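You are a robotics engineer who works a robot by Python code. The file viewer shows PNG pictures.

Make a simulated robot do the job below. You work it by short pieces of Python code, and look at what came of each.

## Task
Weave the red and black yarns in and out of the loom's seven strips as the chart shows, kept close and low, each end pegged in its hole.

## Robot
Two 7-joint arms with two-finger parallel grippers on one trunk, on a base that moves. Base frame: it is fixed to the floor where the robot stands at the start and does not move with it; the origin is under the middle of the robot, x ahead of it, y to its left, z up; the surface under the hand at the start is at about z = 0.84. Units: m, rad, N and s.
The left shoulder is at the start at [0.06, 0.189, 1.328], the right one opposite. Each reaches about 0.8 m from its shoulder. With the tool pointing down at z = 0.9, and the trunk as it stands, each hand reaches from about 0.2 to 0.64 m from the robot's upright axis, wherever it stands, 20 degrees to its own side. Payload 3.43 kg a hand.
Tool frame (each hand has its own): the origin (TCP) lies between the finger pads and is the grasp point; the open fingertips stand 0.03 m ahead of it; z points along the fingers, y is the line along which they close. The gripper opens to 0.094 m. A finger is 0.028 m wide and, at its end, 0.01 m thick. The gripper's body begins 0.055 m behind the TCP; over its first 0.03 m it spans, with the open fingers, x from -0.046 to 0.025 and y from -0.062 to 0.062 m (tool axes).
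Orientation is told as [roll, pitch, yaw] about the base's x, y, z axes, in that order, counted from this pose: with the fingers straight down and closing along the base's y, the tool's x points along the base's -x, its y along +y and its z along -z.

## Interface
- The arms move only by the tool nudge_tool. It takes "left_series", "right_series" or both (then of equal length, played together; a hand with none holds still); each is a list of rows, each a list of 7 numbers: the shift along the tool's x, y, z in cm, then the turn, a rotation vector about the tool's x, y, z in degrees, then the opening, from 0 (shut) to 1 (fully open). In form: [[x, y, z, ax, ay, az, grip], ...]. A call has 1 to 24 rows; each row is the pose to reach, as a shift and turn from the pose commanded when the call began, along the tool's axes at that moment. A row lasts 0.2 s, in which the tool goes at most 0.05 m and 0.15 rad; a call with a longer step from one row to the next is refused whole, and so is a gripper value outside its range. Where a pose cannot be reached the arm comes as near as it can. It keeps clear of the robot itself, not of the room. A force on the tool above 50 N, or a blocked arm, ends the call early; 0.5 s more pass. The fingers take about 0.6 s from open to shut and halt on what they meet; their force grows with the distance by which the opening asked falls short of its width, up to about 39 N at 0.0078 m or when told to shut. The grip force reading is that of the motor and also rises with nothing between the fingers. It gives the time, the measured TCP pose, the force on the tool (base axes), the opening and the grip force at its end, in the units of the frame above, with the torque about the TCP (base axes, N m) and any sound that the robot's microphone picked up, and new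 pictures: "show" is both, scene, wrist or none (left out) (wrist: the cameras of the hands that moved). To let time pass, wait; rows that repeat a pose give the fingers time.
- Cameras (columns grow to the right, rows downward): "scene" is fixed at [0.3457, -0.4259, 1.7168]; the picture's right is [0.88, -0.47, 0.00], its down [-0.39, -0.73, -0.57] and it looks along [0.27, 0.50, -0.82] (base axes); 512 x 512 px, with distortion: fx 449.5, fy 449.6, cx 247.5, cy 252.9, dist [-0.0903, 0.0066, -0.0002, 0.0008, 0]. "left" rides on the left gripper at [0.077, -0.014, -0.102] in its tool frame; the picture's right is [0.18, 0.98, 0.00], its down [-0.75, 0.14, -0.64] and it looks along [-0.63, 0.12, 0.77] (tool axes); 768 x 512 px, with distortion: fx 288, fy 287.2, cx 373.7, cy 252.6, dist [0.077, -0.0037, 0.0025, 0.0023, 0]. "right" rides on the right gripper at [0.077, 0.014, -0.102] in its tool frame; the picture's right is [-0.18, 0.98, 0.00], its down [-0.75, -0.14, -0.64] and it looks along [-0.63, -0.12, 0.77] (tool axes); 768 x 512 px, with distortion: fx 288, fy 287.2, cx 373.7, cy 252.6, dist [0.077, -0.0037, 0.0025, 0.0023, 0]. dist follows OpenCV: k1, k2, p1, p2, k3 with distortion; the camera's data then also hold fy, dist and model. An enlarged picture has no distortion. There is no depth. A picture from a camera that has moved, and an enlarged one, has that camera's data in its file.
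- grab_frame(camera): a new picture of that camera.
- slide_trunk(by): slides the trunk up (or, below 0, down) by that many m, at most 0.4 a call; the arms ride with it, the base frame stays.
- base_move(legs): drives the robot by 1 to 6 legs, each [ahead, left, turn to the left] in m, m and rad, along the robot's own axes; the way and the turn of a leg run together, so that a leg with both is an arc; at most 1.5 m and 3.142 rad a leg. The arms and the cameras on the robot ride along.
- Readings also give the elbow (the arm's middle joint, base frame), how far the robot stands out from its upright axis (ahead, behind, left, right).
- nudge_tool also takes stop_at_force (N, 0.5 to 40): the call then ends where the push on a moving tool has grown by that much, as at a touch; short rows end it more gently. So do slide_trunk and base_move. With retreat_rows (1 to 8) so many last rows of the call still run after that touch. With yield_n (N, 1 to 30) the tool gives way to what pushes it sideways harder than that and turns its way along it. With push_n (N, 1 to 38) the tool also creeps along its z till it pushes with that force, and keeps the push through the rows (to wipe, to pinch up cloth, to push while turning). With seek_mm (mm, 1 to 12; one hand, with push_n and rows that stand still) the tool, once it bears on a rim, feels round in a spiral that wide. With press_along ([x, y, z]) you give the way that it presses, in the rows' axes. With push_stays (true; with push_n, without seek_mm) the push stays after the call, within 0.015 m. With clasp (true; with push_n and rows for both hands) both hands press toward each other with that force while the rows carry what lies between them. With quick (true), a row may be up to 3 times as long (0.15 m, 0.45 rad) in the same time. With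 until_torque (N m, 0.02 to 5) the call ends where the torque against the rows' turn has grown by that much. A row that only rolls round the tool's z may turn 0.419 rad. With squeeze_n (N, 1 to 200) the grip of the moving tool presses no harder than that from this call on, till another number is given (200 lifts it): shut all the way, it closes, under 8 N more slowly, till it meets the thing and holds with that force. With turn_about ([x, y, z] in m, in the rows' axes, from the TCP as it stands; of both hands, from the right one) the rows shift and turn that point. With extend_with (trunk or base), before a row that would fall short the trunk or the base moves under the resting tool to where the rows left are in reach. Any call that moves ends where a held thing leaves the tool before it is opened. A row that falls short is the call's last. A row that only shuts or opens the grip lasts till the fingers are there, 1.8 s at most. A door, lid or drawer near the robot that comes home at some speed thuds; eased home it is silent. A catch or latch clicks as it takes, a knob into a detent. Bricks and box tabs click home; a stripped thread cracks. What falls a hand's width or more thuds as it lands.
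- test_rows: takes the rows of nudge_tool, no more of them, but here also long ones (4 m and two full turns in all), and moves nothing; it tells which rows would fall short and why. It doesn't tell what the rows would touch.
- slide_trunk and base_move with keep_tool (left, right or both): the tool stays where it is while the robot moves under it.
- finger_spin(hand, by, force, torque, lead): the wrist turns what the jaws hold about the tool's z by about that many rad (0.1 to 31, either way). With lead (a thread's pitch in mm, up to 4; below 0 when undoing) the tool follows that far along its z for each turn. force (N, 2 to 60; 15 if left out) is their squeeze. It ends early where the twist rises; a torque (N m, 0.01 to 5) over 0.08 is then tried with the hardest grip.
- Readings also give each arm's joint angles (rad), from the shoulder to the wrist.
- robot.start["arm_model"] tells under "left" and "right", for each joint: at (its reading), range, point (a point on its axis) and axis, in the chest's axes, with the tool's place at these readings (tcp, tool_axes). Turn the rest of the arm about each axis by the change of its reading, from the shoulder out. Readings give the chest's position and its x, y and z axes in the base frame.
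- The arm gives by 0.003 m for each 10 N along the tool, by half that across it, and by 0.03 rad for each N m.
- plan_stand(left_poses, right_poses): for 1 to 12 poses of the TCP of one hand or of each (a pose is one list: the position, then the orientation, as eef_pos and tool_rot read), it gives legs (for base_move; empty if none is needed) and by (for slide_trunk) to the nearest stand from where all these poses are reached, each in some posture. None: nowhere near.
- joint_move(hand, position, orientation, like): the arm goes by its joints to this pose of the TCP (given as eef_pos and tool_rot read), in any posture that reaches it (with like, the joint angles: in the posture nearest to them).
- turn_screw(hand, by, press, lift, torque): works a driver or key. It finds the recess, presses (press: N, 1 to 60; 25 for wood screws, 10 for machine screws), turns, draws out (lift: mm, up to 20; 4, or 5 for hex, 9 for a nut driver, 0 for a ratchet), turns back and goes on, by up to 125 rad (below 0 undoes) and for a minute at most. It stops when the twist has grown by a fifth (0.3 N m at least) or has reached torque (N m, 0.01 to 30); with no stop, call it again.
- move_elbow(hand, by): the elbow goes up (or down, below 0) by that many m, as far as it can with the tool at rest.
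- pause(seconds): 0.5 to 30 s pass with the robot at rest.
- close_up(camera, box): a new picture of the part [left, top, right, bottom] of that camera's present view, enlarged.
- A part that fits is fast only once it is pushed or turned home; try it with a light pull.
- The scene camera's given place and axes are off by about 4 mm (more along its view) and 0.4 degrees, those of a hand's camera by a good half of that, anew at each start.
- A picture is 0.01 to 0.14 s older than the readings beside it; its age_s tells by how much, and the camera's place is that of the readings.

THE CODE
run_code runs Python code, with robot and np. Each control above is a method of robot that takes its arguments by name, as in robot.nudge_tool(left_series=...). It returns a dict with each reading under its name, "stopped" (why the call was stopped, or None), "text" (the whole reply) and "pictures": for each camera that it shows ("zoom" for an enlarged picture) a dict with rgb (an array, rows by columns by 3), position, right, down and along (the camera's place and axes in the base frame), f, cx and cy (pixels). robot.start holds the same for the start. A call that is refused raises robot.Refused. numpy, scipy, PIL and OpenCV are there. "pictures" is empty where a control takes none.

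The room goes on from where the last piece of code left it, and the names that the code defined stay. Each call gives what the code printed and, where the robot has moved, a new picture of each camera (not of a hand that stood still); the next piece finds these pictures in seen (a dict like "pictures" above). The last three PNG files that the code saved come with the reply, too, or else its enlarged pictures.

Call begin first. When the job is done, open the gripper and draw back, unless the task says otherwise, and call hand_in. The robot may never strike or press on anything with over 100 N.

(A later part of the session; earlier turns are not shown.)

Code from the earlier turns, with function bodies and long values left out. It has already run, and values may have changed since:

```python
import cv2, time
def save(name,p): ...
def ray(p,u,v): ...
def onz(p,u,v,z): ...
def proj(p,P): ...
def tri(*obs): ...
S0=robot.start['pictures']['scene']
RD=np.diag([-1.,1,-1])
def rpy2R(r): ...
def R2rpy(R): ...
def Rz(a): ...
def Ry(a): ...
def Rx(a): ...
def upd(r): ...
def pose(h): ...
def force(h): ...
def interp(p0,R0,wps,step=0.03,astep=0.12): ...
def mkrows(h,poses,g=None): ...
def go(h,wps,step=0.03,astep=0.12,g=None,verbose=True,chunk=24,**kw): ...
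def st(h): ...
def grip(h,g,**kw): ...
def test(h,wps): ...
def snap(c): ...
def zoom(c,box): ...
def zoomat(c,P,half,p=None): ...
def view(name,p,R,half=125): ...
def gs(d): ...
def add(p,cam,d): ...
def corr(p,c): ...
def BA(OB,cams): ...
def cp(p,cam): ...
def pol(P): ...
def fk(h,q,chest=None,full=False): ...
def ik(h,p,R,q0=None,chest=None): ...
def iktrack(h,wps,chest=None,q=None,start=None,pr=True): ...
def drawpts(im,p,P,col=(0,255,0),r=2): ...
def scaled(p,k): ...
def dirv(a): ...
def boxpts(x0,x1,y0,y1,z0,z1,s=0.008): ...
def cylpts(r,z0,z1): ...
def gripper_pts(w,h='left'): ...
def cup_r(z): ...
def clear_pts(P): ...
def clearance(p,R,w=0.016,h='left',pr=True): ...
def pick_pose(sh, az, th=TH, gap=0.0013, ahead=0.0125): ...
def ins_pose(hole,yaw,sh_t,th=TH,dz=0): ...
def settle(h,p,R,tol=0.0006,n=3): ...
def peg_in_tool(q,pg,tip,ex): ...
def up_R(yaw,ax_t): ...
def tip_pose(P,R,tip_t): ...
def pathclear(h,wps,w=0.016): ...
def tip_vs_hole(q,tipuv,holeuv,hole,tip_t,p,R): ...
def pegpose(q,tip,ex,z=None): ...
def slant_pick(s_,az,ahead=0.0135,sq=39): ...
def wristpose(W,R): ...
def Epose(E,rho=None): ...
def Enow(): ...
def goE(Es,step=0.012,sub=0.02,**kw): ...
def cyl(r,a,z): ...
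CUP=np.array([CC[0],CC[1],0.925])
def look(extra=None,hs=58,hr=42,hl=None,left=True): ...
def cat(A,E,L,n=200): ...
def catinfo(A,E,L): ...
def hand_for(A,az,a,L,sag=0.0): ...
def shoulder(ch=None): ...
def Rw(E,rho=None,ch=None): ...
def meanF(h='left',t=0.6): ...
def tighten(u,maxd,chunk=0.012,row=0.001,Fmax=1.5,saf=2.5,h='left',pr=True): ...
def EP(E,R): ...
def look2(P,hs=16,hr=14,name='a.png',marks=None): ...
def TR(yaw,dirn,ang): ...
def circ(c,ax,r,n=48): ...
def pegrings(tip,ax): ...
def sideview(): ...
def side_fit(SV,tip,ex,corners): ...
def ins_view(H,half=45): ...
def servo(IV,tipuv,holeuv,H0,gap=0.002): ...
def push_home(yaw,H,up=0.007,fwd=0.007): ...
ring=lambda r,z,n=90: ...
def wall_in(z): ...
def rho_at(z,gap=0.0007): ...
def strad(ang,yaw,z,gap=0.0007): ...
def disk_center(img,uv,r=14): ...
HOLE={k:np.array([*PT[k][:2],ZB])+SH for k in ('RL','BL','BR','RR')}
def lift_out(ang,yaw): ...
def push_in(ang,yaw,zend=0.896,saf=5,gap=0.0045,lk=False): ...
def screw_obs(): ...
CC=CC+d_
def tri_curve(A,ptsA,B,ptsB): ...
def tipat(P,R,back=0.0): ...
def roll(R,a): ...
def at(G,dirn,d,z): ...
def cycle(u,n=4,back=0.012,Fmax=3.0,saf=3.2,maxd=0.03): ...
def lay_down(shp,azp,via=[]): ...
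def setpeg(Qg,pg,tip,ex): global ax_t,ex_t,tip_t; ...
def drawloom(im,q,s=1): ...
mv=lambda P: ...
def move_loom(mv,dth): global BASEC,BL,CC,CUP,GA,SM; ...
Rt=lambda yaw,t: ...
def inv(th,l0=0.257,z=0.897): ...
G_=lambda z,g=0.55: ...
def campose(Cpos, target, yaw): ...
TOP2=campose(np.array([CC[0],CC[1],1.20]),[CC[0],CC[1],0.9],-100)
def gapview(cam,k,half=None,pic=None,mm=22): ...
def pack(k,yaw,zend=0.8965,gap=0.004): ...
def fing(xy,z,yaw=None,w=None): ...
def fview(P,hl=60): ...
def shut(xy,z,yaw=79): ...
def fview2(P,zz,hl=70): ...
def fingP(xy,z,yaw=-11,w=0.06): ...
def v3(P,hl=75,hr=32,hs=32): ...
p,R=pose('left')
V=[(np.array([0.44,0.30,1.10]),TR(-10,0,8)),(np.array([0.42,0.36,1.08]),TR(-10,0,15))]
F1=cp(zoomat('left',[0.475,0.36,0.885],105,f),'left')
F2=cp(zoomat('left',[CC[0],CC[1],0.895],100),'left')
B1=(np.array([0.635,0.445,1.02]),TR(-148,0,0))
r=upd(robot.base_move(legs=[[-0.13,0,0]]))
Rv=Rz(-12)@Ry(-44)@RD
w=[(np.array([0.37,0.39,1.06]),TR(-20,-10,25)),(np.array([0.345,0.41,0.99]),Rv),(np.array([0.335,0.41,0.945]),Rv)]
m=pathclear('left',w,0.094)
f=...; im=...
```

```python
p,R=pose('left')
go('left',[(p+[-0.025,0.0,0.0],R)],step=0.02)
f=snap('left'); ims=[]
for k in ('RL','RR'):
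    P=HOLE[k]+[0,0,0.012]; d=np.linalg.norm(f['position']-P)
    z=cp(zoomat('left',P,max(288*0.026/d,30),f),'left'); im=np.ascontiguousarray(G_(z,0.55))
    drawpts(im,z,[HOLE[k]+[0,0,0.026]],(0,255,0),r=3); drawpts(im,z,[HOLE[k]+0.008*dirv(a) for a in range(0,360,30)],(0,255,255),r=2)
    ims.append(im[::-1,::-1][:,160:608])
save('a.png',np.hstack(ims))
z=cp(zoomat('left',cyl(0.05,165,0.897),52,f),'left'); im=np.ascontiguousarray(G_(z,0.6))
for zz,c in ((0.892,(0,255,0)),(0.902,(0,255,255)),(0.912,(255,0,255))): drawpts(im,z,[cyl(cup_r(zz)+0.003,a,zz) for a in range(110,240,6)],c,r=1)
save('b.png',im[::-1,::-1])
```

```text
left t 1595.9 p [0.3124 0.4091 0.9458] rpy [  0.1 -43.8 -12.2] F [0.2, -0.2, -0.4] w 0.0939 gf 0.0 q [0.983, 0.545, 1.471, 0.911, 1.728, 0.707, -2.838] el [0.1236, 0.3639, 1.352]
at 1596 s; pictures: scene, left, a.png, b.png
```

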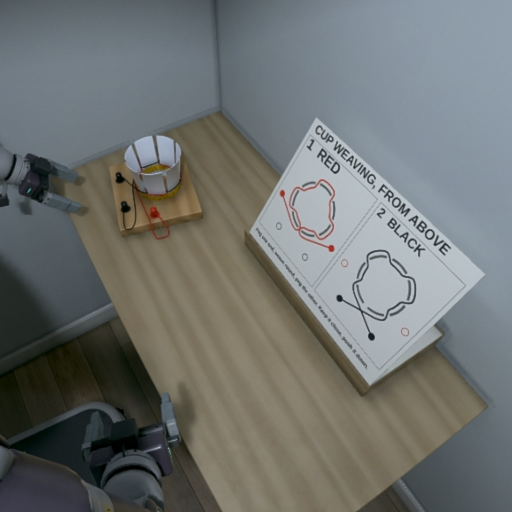

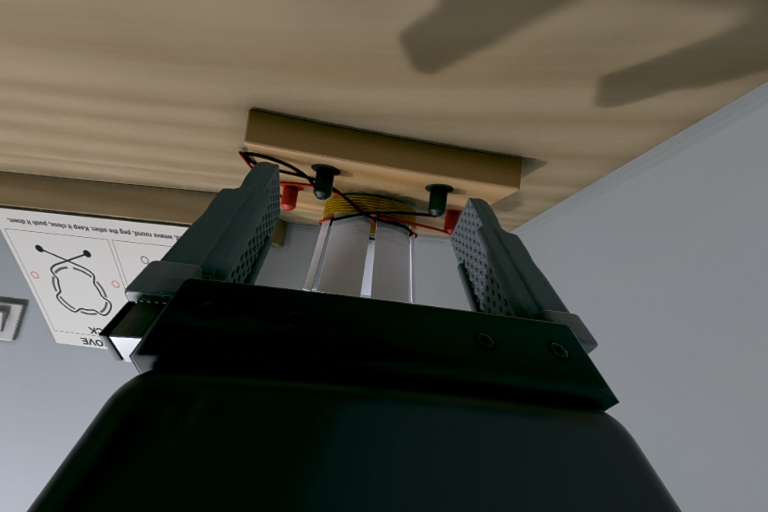

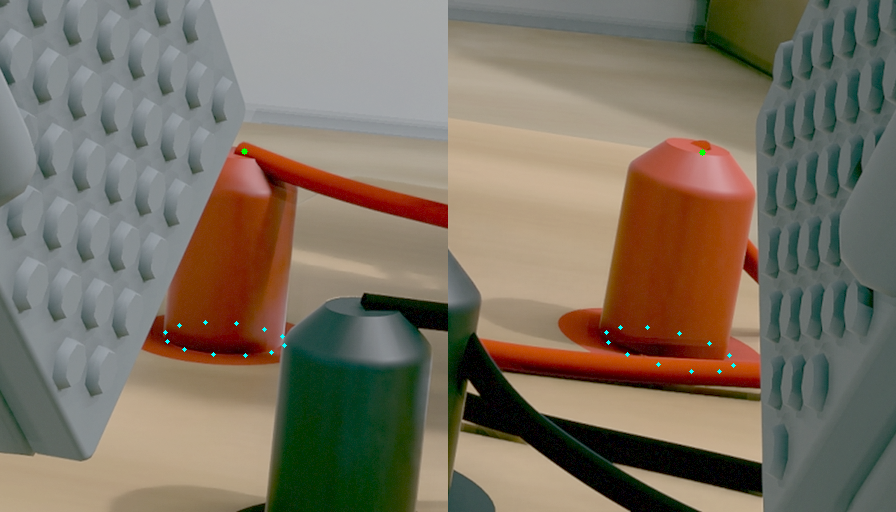

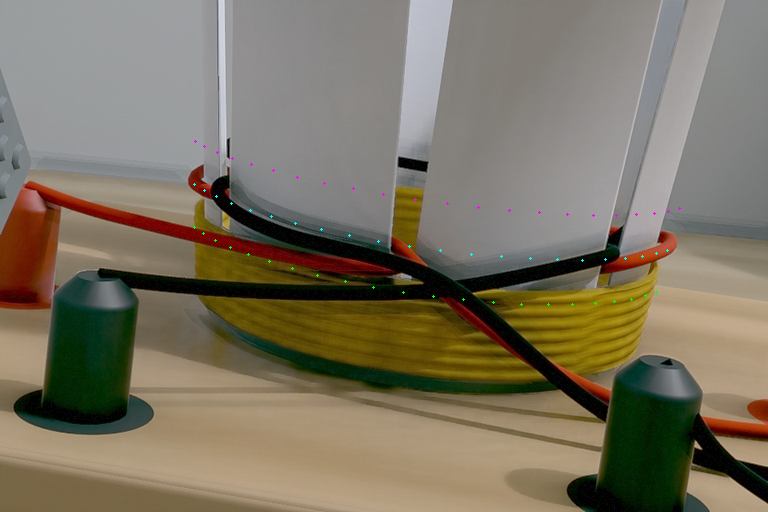

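```python
p,R=pose('left')
go('left',[(p+[0,-0.01,0.08],R),(np.array([0.33,0.33,1.12]),TR(-15,0,15))],step=0.025,g=1.0)
r=upd(robot.base_move(legs=[[-0.08,0,0]])); print(r['robot x, y, heading'])
a=zoomat('scene',CUP+[0,-0.02,-0.02],62,S0)['rgb']
upd(robot.pause(seconds=15))
b_=zoomat('scene',CUP+[0,-0.02,-0.02],62,S0)['rgb']
print('change',np.abs(cv2.GaussianBlur(a,(7,7),2).astype(int)-cv2.GaussianBlur(b_,(7,7),2)).max())
save('a.png',cv2.resize(b_,(1024,1024),interpolation=cv2.INTER_CUBIC))
save('b.png',np.hstack([S0['rgb'],snap('scene')['rgb']])); st('left'); st('right')
```

```text
left t 1598.5 p [0.3303 0.3306 1.1196] rpy [  4.  -15.  -15.2] F [-0.8, 0.1, -0.6] w 0.0939 gf 0.1 q [0.489, 0.356, 0.393, 2.077, 1.026, 0.145, -1.745] el [0.1698, 0.2754, 1.5628]
[-0.1413, -0.0009, -0.008]
change 2
left t 1615.1 p [0.2503 0.3311 1.1209] rpy [  4.  -14.6 -15.4] F [0.6, -0.4, 0.0] w 0.0939 gf 0.1 q [0.487, 0.368, 0.37, 2.091, 1.011, 0.143, -1.728] el [0.0925, 0.2774, 1.5641]
right t 1615.1 p [ 0.2012 -0.2082  1.0638] rpy [  0.3 -50.1  78.3] F [-0.2, -0.4, -0.4] w 0.094 gf 0.2 q [0.607, 0.51, 0.855, 1.67, -2.065, -0.922, 0.127] el [0.1161, -0.3263, 1.4599]
at 1615 s; pictures: scene, right, left, a.png, b.png
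```

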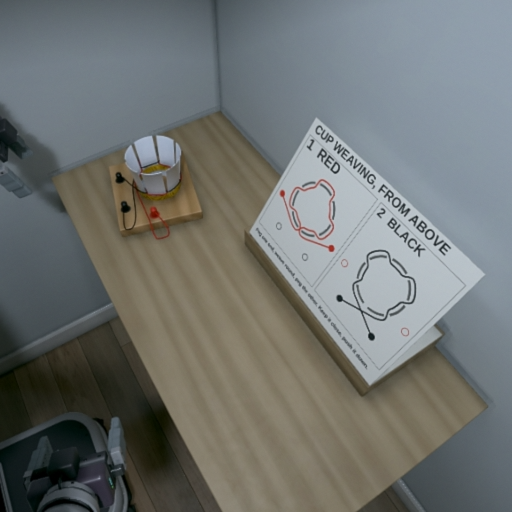

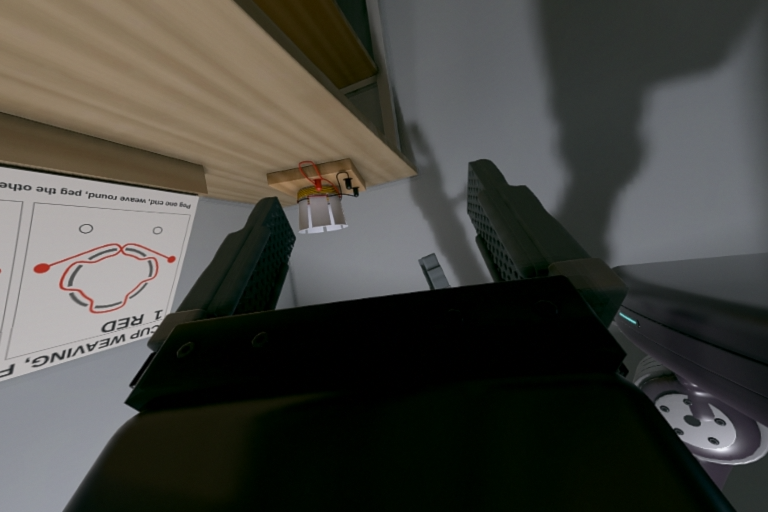

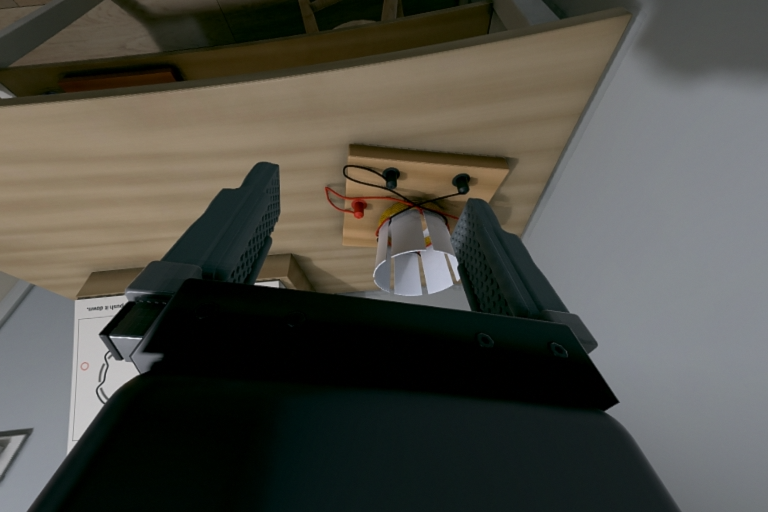

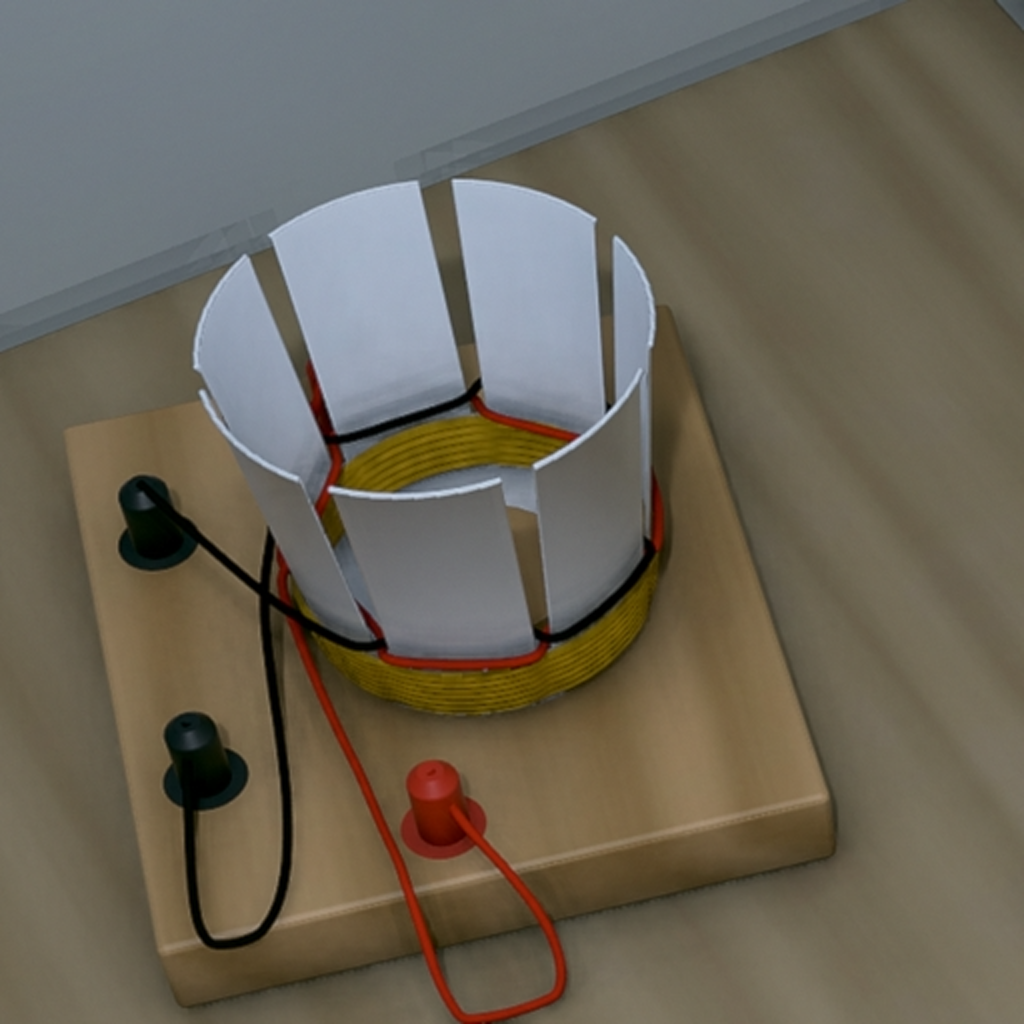

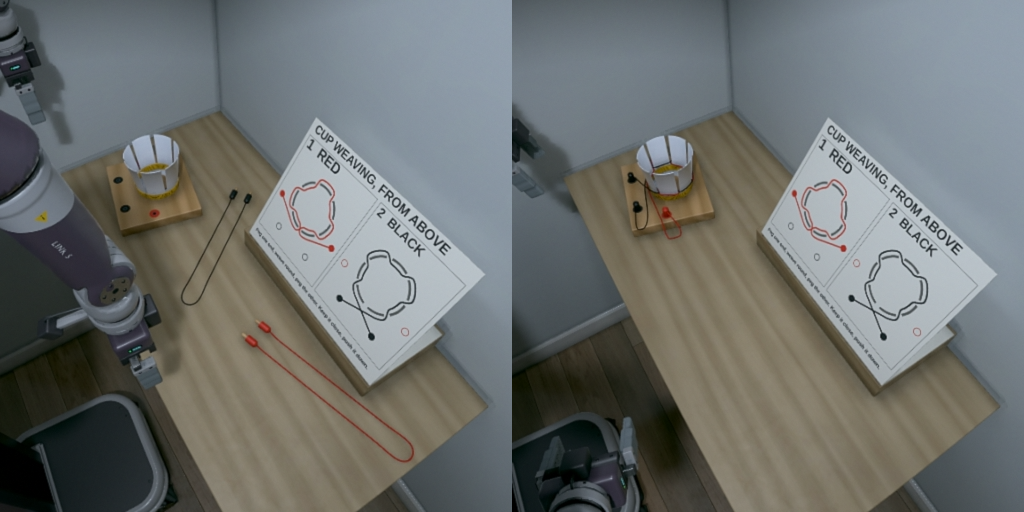

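Request:
hand_in()

```text
Handed in.
```

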